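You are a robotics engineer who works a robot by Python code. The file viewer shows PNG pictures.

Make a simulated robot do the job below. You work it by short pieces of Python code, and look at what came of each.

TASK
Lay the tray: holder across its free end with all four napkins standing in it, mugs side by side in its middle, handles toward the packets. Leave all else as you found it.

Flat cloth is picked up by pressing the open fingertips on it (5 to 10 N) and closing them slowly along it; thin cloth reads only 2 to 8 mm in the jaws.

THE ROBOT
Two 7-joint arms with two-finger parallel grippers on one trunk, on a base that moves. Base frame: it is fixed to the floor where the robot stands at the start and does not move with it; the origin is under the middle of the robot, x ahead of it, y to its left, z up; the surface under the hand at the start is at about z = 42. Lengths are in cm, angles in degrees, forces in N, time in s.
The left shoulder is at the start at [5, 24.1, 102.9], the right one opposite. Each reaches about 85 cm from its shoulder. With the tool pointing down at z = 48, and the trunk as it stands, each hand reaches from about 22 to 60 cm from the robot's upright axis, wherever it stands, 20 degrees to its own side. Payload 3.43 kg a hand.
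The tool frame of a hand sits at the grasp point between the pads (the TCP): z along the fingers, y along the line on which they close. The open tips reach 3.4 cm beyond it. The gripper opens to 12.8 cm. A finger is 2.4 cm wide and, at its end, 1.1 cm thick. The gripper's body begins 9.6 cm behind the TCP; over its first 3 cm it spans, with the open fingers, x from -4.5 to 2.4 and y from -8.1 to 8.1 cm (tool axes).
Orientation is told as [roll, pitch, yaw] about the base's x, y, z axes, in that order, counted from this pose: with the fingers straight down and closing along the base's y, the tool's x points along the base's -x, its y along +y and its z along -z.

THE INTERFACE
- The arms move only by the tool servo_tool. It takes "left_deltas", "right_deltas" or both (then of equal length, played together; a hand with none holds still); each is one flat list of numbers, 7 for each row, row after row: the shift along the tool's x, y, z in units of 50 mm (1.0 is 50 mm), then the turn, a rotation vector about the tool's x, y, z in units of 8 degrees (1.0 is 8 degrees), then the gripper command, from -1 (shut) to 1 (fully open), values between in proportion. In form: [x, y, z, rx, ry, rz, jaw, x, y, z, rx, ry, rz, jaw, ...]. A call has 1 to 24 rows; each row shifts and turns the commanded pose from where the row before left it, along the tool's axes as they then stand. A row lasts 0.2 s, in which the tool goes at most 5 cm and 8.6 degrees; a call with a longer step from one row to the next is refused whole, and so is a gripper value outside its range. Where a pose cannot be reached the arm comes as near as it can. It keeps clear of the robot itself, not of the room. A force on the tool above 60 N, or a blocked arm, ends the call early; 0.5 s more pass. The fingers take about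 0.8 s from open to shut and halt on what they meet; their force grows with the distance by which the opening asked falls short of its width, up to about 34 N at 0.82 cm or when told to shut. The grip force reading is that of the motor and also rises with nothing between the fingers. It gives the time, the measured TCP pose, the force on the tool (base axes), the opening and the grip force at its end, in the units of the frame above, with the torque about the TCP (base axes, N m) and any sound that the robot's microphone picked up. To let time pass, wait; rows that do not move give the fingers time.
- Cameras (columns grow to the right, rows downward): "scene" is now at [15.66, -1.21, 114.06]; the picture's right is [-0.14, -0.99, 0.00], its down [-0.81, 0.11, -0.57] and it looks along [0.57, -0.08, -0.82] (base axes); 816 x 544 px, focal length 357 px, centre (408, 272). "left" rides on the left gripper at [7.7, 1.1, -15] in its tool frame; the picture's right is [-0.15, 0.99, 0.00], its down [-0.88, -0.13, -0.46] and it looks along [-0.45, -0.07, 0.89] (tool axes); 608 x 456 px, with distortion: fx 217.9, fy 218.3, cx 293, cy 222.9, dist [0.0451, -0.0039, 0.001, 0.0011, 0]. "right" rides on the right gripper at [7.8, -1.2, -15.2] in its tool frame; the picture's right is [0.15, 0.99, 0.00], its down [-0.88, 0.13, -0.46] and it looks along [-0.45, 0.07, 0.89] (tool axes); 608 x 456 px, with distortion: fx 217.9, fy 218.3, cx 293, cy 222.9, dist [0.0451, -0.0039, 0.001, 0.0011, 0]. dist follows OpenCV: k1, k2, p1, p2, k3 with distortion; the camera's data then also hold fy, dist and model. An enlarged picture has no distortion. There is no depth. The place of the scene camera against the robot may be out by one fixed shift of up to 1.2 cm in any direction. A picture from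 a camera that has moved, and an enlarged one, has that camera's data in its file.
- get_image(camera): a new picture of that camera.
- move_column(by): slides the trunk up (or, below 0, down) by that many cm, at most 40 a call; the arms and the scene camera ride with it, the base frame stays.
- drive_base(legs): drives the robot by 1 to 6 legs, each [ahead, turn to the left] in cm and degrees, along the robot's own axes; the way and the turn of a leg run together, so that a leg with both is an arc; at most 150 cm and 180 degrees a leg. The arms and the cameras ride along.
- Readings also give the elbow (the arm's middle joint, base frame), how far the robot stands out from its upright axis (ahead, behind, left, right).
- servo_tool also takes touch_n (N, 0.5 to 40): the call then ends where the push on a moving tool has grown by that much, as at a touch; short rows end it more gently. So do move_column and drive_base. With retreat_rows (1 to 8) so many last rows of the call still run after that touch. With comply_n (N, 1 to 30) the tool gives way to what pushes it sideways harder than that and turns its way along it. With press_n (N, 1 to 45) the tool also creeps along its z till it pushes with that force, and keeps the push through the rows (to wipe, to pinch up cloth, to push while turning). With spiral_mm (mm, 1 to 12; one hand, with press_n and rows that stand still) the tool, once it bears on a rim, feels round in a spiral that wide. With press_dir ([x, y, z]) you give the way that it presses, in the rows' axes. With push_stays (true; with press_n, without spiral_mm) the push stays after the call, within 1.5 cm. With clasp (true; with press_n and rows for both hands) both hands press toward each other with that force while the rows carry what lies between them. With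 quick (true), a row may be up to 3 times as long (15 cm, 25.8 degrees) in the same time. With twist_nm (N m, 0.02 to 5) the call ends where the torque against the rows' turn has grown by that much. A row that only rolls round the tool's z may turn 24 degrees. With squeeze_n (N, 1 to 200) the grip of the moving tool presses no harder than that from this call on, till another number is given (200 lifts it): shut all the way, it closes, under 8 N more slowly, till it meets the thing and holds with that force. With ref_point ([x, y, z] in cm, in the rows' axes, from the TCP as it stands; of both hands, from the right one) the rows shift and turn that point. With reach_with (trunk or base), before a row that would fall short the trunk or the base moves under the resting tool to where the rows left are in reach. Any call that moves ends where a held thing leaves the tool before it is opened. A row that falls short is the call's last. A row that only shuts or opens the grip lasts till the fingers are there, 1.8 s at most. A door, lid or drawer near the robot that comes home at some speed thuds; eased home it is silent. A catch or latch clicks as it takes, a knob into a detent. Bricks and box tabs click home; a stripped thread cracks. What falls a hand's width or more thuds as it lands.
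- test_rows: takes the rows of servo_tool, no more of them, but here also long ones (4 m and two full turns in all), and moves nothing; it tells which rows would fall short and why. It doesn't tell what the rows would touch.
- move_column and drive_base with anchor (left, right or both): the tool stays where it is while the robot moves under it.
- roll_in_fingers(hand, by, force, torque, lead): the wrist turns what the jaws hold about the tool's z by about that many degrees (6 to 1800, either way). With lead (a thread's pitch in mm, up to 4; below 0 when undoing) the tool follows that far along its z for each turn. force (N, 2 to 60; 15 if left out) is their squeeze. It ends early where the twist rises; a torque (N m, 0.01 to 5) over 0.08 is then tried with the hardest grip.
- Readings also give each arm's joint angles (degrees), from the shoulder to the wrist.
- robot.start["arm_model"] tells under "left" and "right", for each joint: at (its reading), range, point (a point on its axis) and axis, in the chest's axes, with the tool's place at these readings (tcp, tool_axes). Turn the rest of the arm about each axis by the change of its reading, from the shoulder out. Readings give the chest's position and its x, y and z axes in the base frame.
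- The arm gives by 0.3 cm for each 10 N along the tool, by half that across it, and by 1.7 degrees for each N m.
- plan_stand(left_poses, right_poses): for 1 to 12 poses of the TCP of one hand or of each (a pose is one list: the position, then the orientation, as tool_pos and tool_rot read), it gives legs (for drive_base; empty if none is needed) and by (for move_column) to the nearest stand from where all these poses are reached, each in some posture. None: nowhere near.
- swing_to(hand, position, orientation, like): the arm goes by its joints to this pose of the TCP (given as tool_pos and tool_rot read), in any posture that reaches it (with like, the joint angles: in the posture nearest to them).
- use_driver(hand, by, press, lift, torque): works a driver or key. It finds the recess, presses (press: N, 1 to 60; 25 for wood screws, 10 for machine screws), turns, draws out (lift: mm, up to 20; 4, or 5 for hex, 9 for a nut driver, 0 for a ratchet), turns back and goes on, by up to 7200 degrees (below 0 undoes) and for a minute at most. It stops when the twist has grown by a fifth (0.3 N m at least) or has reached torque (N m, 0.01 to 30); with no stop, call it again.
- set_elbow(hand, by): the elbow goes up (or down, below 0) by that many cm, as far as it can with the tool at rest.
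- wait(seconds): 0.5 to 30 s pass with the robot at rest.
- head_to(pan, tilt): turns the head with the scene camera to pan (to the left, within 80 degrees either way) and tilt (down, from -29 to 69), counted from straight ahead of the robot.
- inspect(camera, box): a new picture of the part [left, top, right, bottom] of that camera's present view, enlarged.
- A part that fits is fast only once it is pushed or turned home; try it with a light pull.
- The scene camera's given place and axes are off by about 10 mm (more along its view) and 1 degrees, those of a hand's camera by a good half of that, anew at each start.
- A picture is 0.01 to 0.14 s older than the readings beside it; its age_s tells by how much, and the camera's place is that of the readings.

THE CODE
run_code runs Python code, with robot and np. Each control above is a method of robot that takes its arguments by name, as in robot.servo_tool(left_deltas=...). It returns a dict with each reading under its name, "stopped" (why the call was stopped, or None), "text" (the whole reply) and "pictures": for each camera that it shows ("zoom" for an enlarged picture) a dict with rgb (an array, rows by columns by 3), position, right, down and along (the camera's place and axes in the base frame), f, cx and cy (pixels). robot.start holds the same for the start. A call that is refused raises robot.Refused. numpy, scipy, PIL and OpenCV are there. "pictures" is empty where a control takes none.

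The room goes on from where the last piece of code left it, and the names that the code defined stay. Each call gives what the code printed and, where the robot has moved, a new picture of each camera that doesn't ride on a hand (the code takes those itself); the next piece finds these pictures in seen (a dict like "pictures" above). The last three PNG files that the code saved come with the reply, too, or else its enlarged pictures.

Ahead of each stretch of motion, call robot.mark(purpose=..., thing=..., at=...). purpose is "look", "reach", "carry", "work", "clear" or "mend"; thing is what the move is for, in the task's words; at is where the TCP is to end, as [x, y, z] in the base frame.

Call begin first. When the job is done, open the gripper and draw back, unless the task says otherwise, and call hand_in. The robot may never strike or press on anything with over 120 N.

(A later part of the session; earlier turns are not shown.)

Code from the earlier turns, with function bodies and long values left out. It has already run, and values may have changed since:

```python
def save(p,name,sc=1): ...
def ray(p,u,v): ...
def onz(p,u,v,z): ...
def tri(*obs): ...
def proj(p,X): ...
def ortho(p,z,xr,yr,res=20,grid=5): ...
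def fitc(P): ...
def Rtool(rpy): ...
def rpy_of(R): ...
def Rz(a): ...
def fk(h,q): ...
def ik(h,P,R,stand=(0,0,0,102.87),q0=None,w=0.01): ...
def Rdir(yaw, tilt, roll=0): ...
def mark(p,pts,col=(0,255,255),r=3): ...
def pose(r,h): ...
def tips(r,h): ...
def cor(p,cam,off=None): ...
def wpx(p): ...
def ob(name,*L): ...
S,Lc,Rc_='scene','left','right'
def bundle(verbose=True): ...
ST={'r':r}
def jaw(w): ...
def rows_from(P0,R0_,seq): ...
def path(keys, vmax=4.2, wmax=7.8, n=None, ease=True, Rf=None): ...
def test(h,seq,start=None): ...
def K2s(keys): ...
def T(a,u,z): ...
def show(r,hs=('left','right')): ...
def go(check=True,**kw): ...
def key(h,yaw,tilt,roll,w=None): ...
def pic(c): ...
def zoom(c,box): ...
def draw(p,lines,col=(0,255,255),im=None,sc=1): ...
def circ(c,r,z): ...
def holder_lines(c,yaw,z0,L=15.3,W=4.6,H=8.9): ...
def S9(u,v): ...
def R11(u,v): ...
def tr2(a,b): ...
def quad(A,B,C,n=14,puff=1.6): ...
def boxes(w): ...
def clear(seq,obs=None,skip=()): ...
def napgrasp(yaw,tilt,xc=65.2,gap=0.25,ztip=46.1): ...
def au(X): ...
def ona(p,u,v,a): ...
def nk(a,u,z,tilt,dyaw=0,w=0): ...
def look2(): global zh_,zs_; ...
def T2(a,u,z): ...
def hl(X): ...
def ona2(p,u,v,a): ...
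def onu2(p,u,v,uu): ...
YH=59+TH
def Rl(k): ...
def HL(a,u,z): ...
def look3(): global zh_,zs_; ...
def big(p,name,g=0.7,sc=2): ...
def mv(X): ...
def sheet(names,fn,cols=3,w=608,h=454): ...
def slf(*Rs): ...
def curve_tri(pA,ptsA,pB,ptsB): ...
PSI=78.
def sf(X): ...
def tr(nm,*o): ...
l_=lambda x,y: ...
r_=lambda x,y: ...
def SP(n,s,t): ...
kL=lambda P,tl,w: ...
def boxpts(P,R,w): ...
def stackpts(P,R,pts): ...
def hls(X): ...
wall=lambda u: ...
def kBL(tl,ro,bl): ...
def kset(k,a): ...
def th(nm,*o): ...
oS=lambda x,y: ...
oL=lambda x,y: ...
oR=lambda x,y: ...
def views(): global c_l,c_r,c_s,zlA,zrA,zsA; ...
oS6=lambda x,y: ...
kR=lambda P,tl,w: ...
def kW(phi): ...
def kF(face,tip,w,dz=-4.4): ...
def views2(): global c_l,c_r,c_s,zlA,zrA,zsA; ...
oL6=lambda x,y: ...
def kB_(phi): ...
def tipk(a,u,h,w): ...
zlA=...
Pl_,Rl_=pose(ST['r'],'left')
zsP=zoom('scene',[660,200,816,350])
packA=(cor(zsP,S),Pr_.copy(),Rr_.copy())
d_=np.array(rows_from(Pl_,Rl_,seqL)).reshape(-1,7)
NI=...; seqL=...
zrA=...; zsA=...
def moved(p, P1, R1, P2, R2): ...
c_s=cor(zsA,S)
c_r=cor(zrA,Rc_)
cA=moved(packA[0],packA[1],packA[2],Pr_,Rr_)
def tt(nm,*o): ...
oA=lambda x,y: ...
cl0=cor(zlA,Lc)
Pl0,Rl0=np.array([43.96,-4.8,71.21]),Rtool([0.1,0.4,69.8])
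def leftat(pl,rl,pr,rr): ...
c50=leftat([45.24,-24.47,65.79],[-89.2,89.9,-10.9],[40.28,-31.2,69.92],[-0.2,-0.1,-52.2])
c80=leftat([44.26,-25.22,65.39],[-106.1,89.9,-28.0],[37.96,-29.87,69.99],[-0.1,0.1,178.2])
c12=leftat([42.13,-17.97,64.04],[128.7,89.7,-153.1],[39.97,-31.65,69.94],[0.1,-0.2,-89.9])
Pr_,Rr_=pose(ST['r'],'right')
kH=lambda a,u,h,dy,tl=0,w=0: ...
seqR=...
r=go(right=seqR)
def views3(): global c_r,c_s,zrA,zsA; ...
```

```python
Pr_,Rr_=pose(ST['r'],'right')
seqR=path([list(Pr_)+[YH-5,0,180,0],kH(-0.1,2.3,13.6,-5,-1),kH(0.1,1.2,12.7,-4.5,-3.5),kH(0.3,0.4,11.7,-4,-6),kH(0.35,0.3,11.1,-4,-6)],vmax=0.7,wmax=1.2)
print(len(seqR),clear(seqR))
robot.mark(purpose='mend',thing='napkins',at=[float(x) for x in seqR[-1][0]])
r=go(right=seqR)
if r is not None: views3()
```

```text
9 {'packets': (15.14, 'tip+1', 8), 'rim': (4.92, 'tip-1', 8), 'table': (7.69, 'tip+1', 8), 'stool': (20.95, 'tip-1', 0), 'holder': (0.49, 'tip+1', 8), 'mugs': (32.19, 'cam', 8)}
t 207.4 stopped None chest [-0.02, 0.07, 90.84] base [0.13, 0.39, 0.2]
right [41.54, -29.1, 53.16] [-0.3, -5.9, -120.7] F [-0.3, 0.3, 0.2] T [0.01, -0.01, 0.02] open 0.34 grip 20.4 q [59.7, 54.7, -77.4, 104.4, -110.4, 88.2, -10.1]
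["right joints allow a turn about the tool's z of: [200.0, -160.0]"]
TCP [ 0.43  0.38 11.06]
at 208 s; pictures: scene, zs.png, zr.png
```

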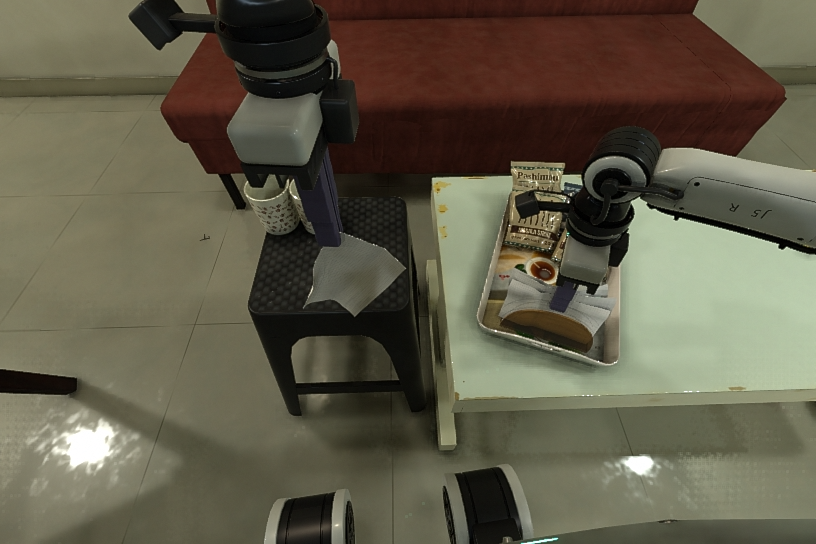

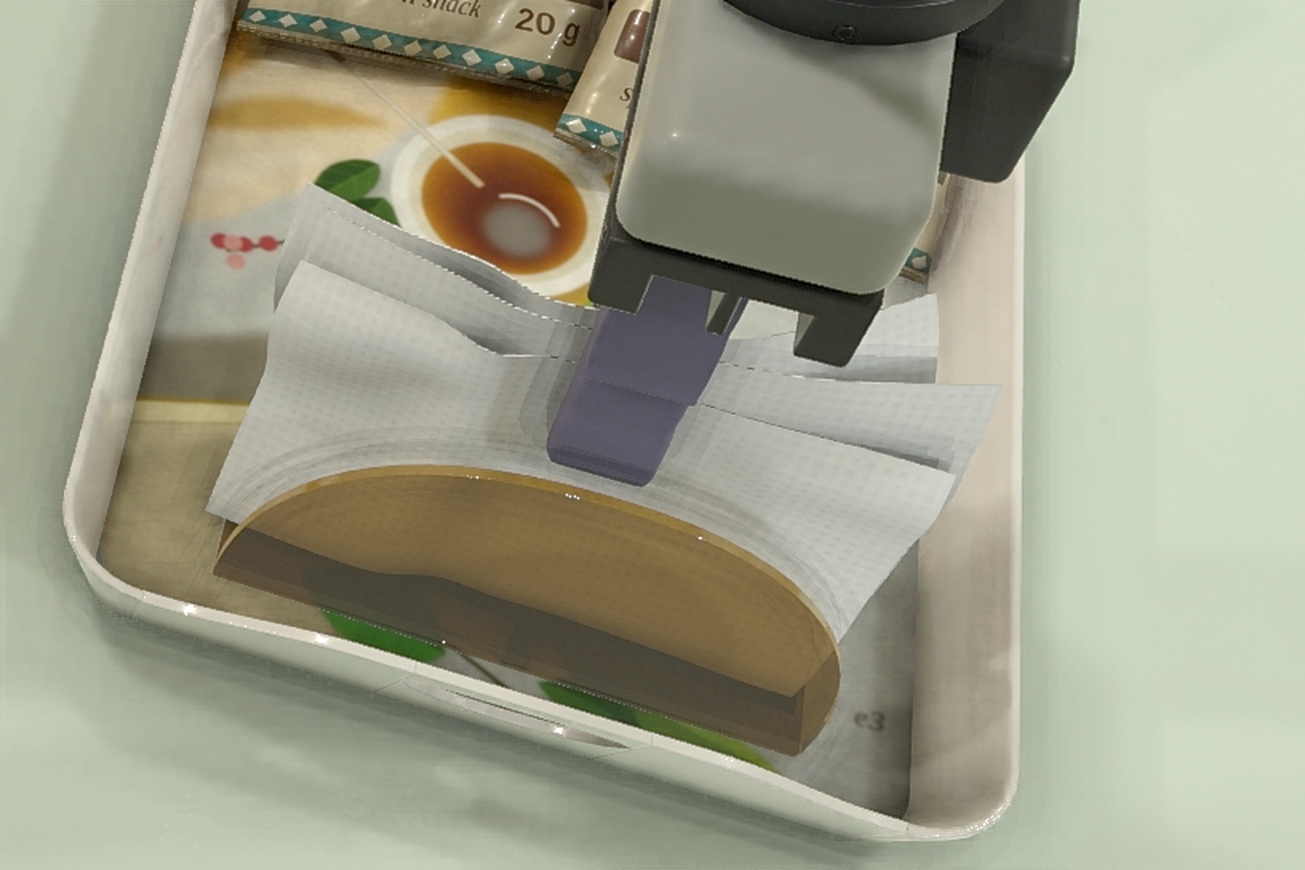

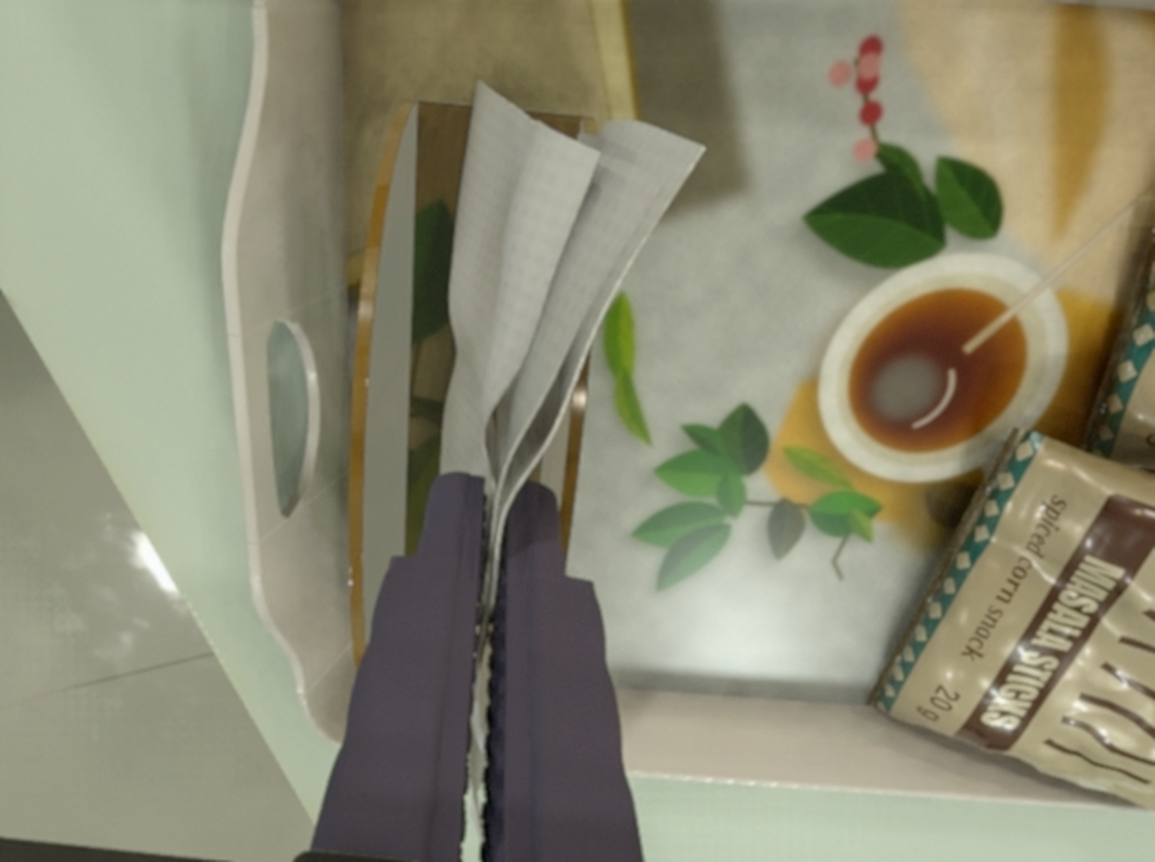

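```python
views3()
ps=pic('scene'); big(ps,'s.png',0.7,1.6)
```

```text
TCP [ 0.43  0.38 11.06]
at 208 s; pictures: zs.png, zr.png, s.png
```

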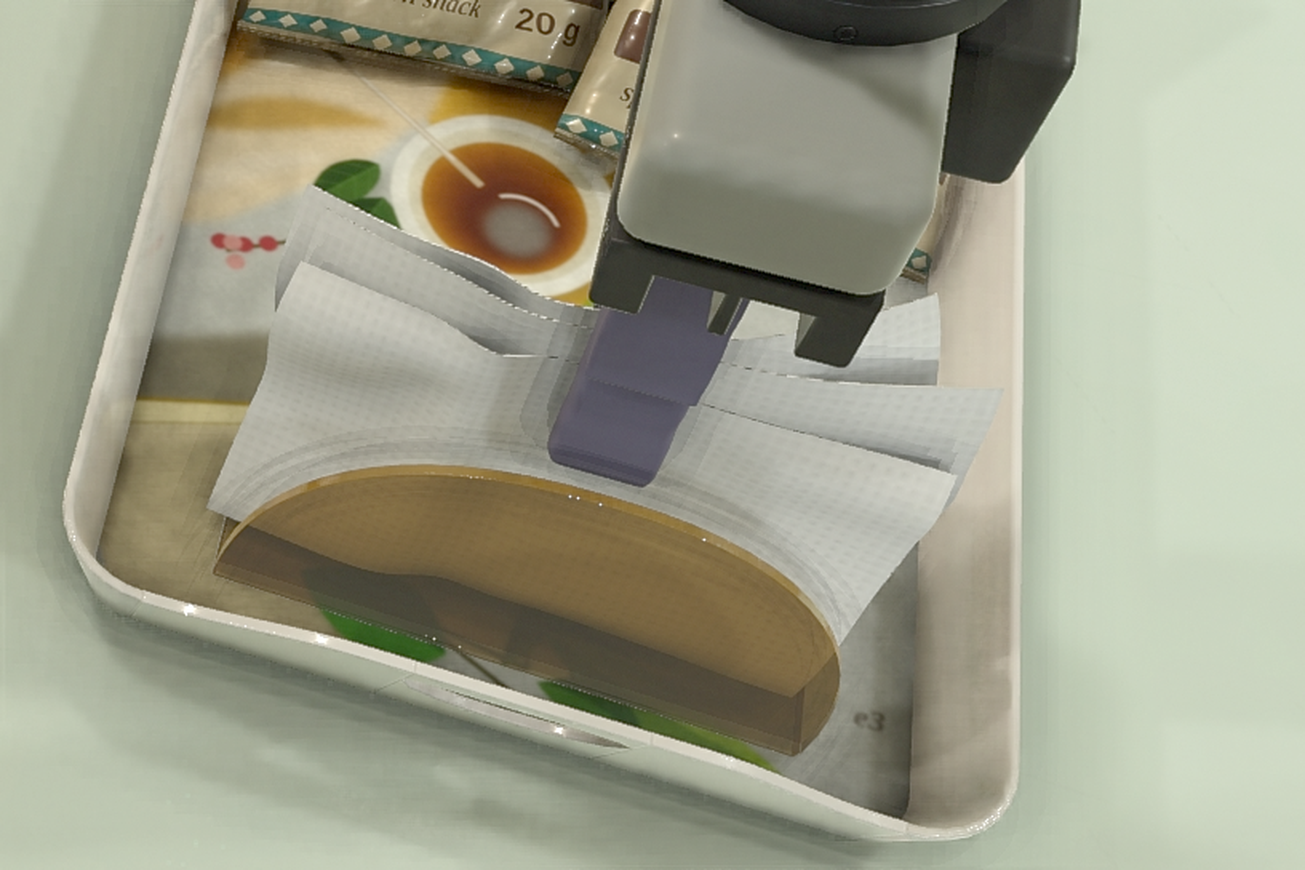

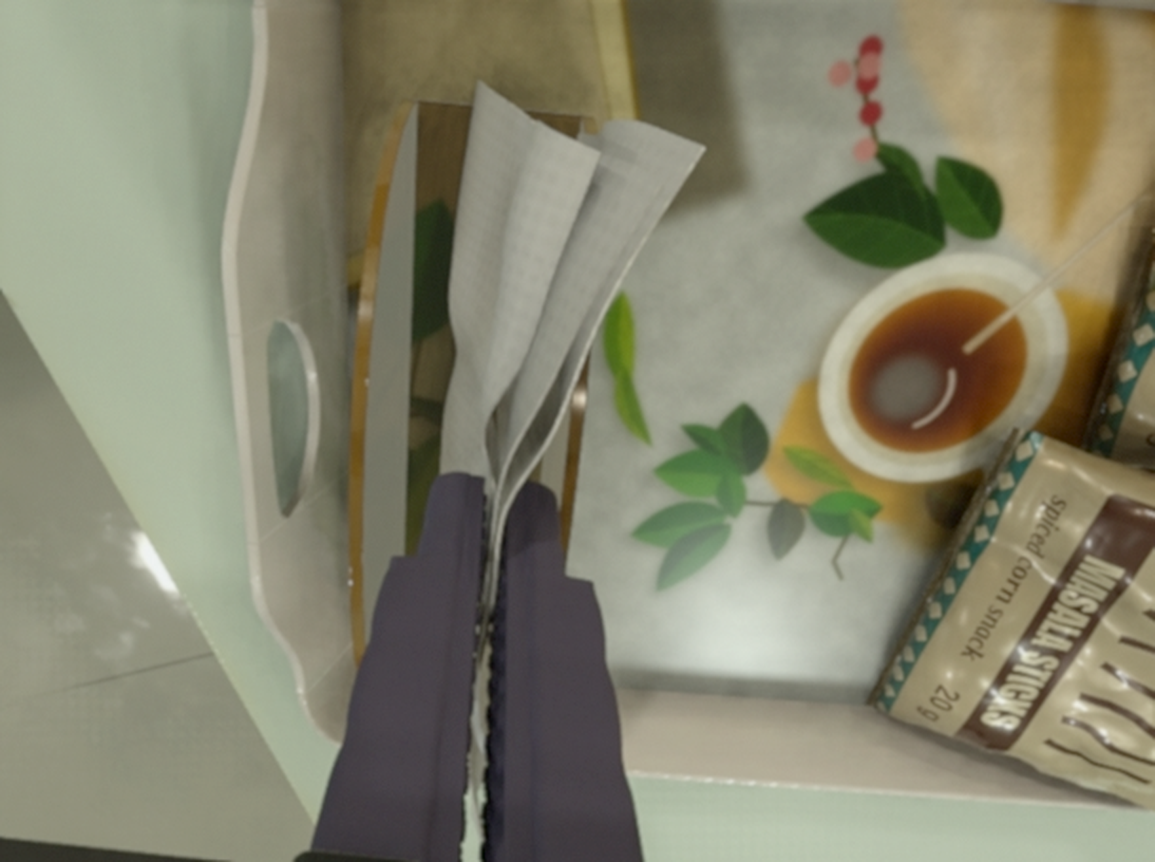

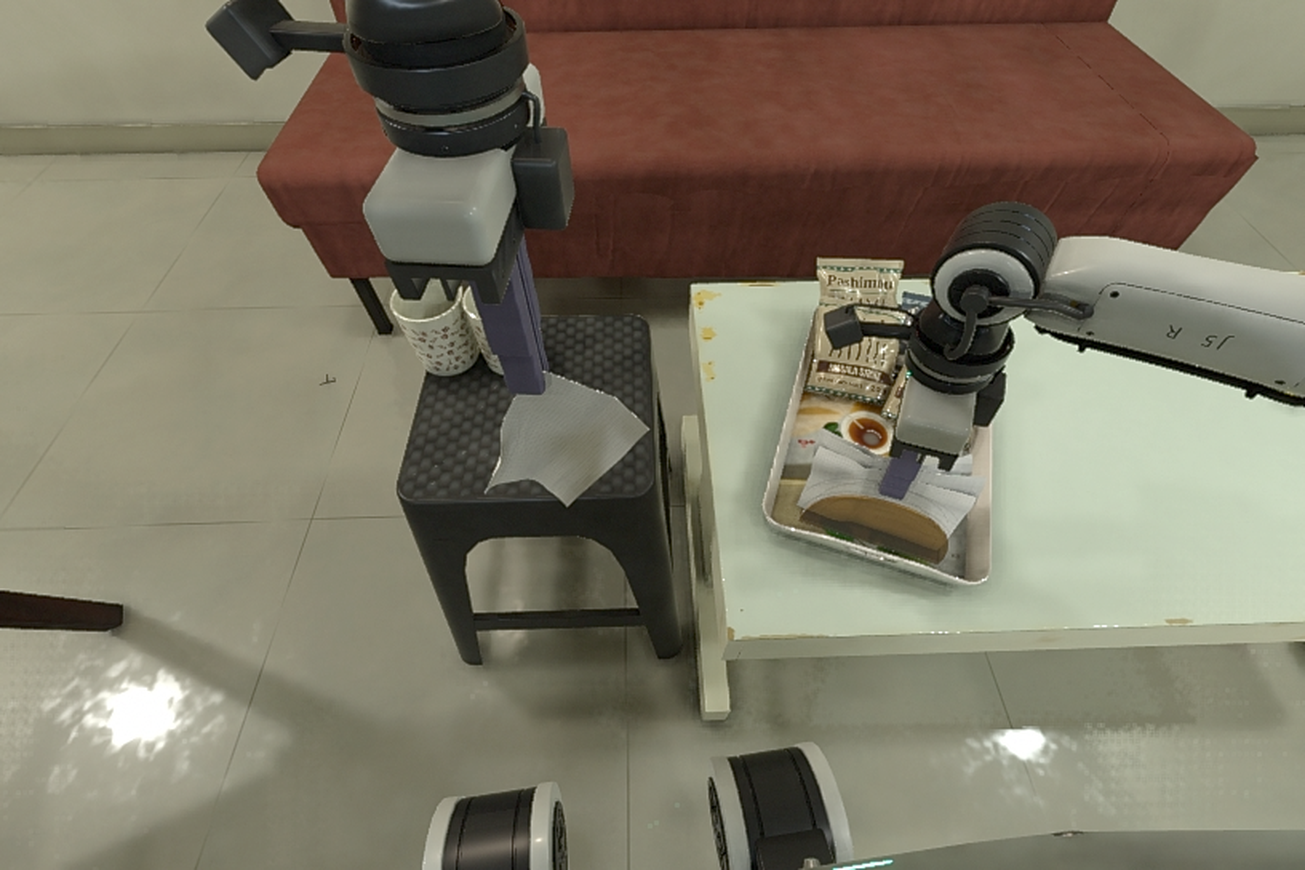

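```python
robot.mark(purpose='carry',thing='napkins',at=list(map(float,HL(0.2,0.38,10.75))))
seq=[(HL(0.35,0.38,10.9),Rdir(YH-3,-6,180),jaw(0)),(HL(0.25,0.38,10.75),Rdir(YH-2,-6,180),jaw(0)),
     (HL(0.2,0.38,10.75),Rdir(YH-1,-6,180),jaw(1.1)),(HL(0.15,0.38,10.75),Rdir(YH-1,-6,180),jaw(1.1)),(HL(0.15,0.38,10.75),Rdir(YH-1,-6,180),jaw(1.1)),(HL(0.15,0.38,10.75),Rdir(YH-1,-6,180),jaw(1.1))]
r=go(right=seq)
views3()
```

```text
t 209.2 stopped None chest [-0.02, 0.07, 90.84] base [0.13, 0.39, 0.2]
right [41.02, -28.98, 53.01] [0.3, -6.1, -117.4] F [-0.5, 0.2, 0.7] T [0.0, -0.03, 0.01] open 1.13 grip 0.0 q [59.5, 55.1, -78.0, 106.1, -111.7, 87.9, -11.9]
["right joints allow a turn about the tool's z of: [190.0, -160.0]"]
TCP [-0.09  0.26 10.91]
at 210 s; pictures: scene, zs.png, zr.png
```

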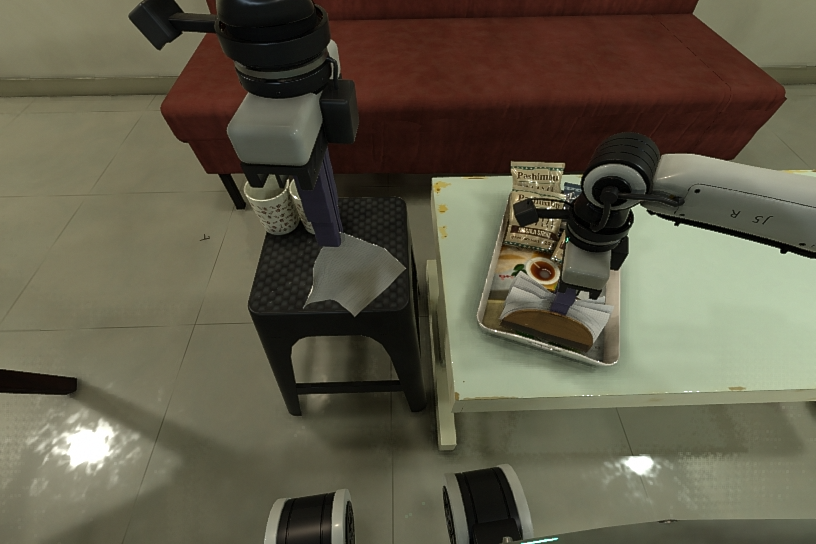

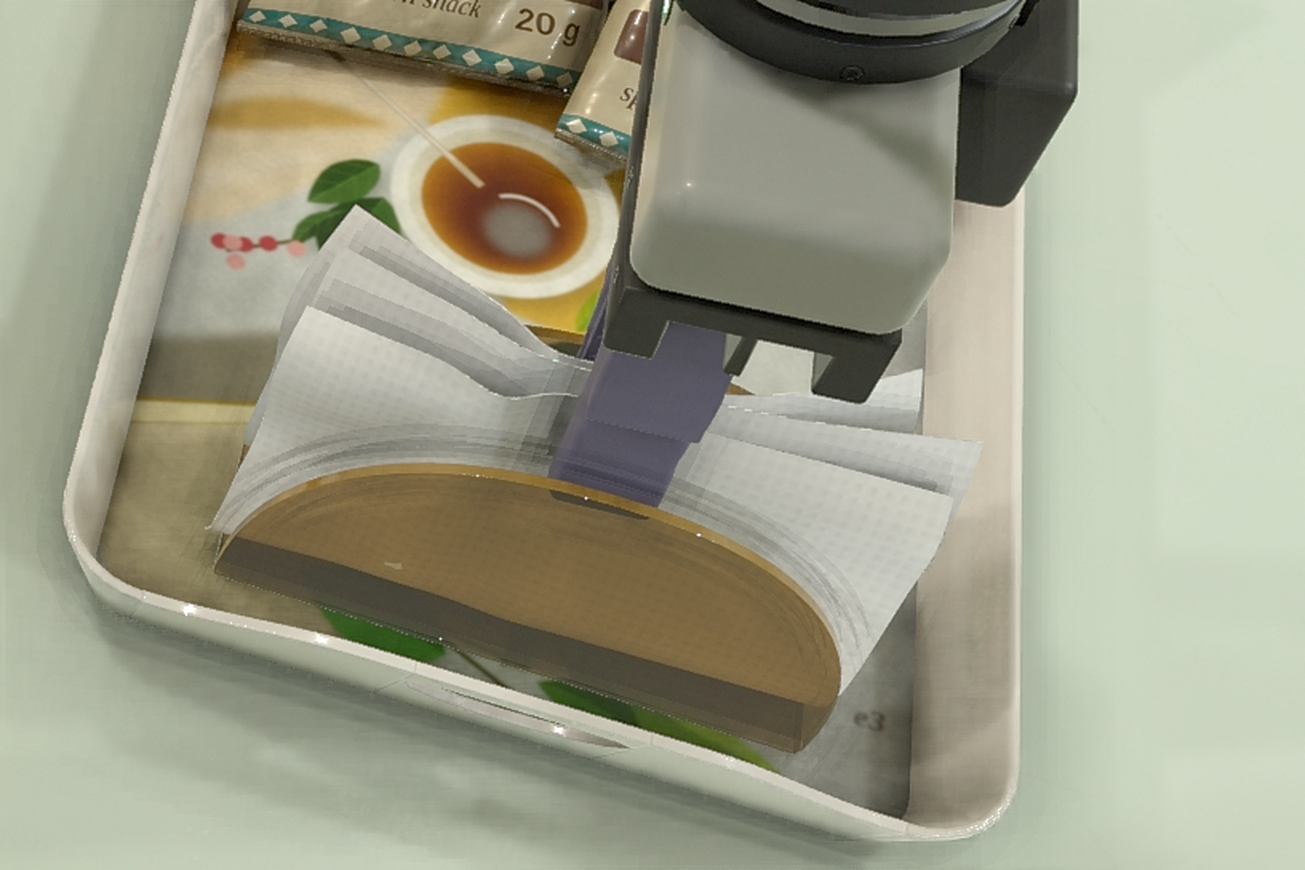

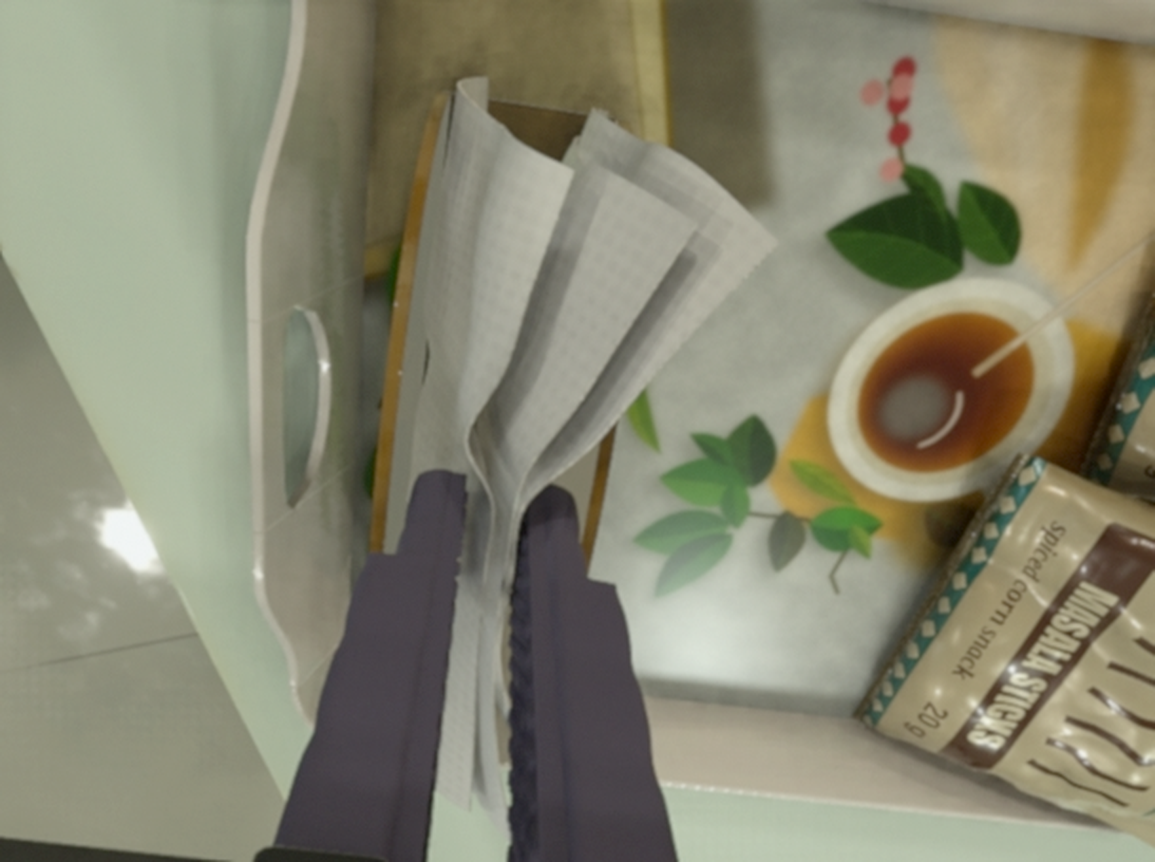

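```python
robot.mark(purpose='clear',thing='napkins',at=list(map(float,HL(0.2,0.9,17.5))))
seq=[(HL(0.15,0.45,11.3),Rdir(YH-1,-6,180),jaw(1.3)),(HL(0.2,0.5,12.0),Rdir(YH-1,-6,180),jaw(1.4)),(HL(0.25,0.6,12.8),Rdir(YH-1,-6,180),jaw(1.5)),
     (HL(0.3,0.7,13.7),Rdir(YH-1,-5,180),jaw(2.0)),(HL(0.3,0.8,15.0),Rdir(YH-1,-4,180),jaw(3)),(HL(0.2,0.9,16.6),Rdir(YH,-2,180),jaw(4)),(HL(0.2,0.9,17.5),Rdir(YH,0,180),jaw(4))]
r=go(right=seq)
views3()
```

```text
t 211.7 stopped None chest [-0.02, 0.07, 90.83] base [0.13, 0.39, 0.2]
right [41.85, -28.44, 59.54] [-0.4, 0.0, -116.4] F [-0.4, -0.3, 1.3] T [0.0, -0.01, -0.01] open 4.03 grip 0.0 q [63.8, 59.9, -72.0, 110.9, -103.4, 90.0, -14.6]
["right joints allow a turn about the tool's z of: [190.0, -150.0]"]
TCP [ 0.42  1.11 17.44]
at 212 s; pictures: scene, zs.png, zr.png
```

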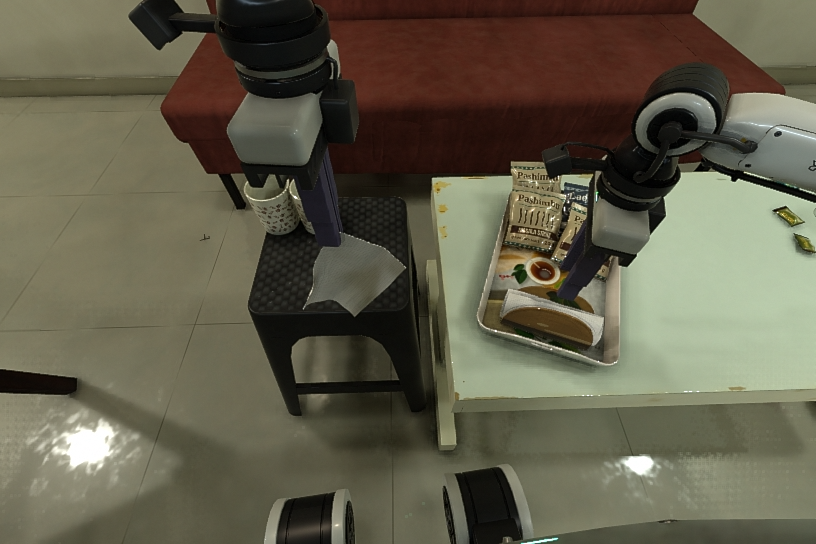

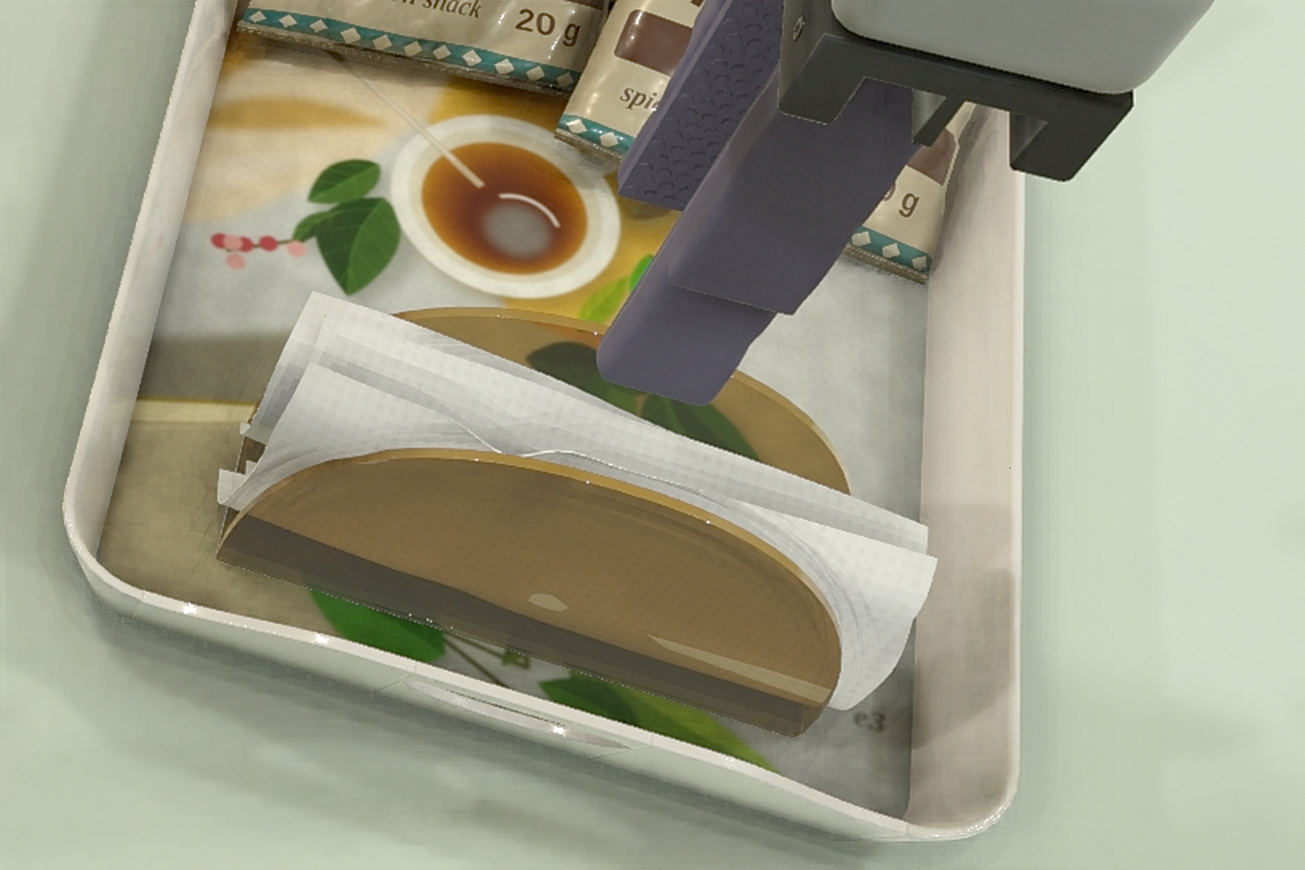

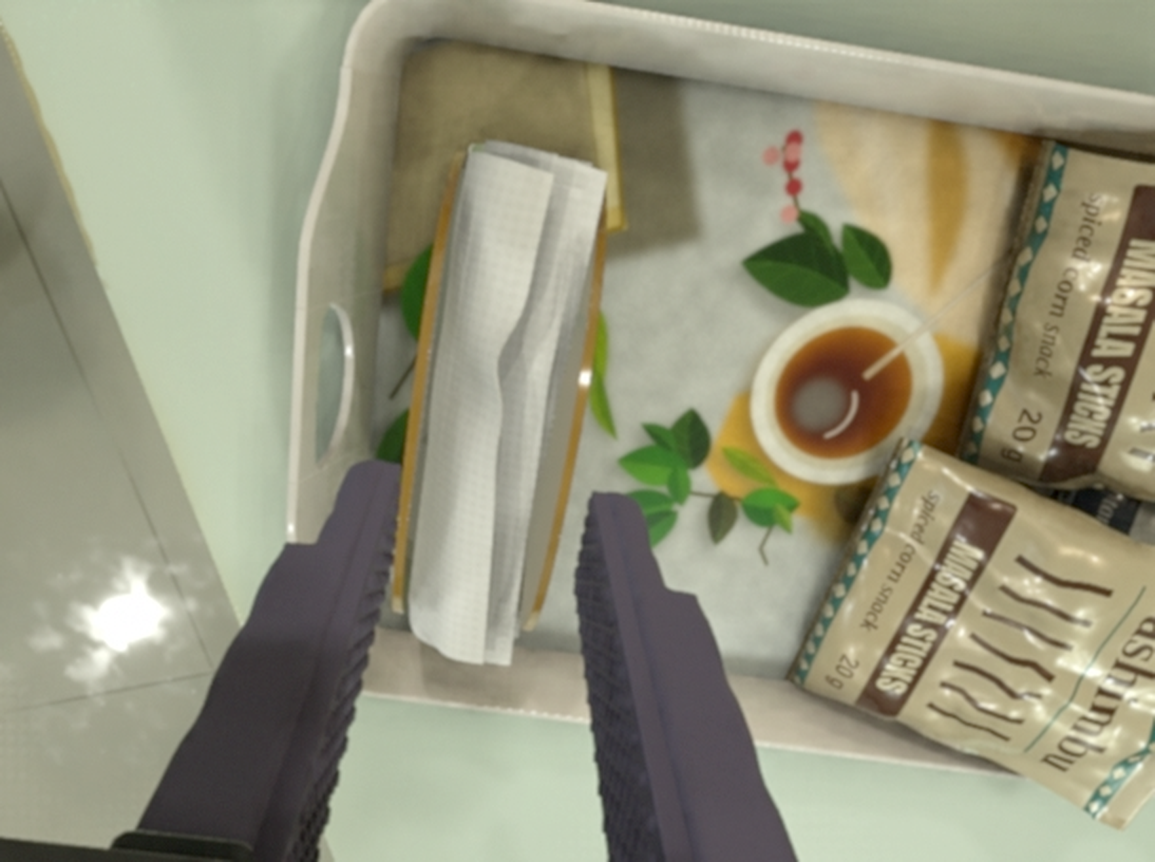

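```python
views3()
zl=zoom('left',[0,0,608,456]); big(zl,'zl.png',0.7,2)
print(oS,oR)
import inspect as _i
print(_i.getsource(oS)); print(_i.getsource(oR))
```

```text
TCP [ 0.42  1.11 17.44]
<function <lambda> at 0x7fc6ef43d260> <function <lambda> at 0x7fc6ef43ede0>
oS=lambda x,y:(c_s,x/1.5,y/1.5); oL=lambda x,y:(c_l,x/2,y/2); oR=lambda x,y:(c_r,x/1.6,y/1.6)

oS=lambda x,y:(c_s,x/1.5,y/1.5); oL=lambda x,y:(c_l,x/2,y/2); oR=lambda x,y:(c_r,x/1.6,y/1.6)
at 213 s; pictures: zs.png, zr.png, zl.png
```

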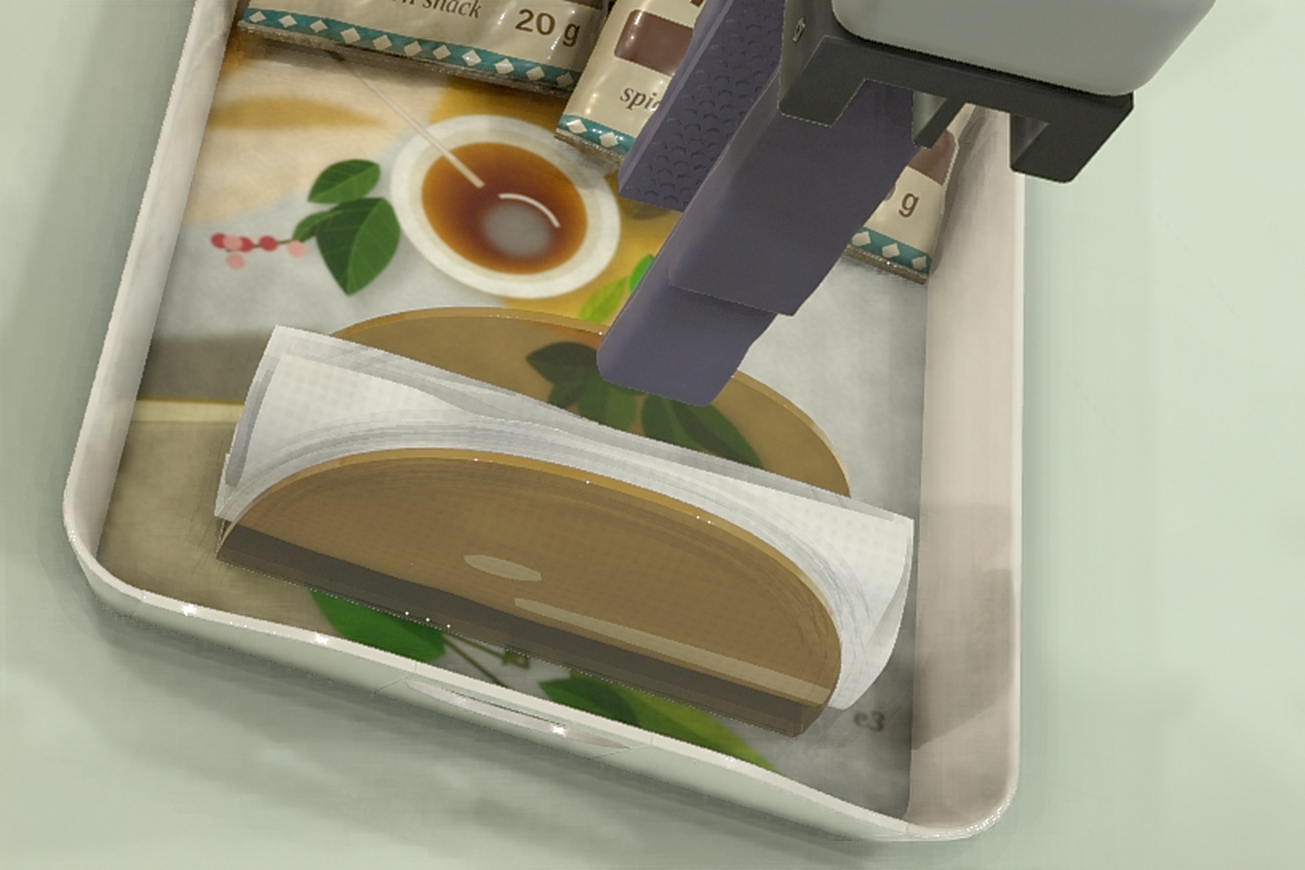

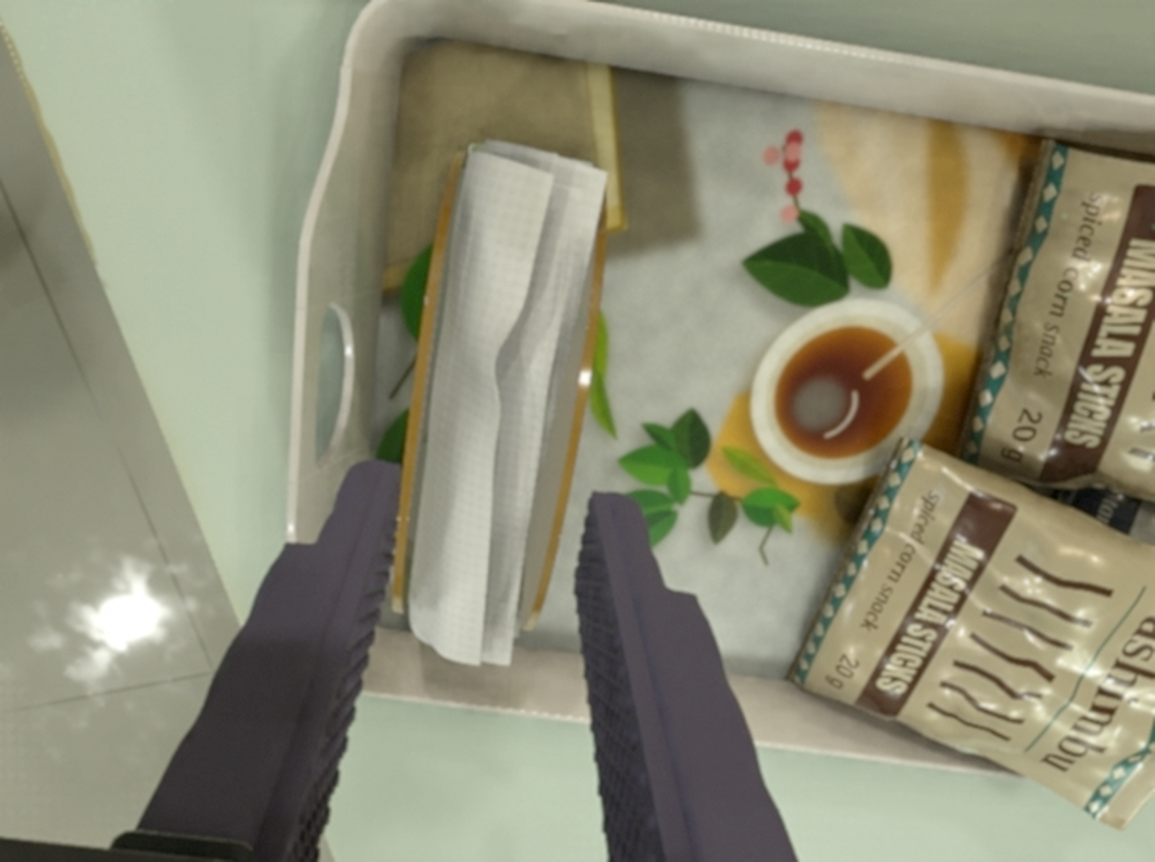

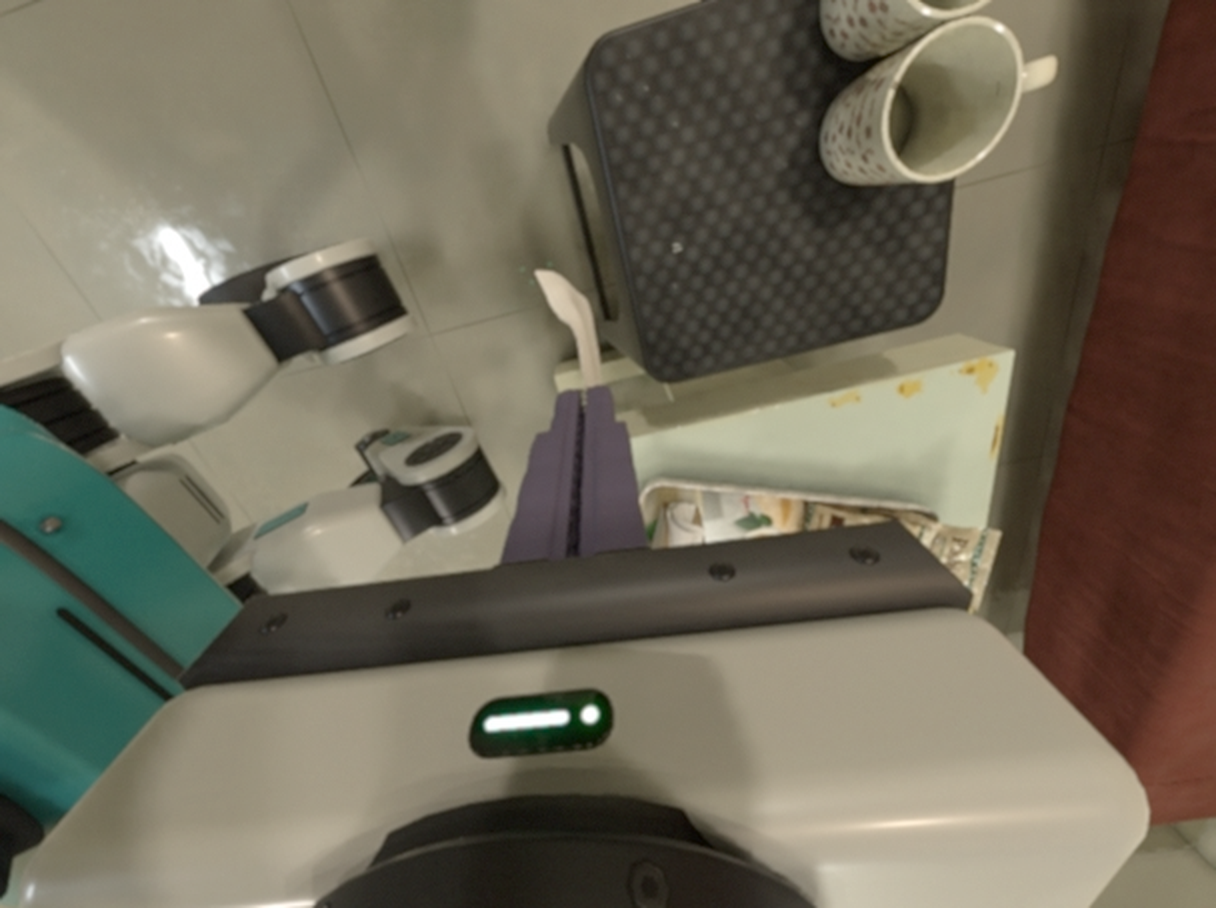

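```python
r=robot.wait(seconds=1.0); ST['r']=r
views3()
zl=zoom('left',[305,225,385,285]); big(zl,'zl.png',0.7,2); c_l=cor(zl,Lc)
```

```text
TCP [ 0.43  1.09 17.42]
at 214 s; pictures: scene, zs.png, zr.png, zl.png
```

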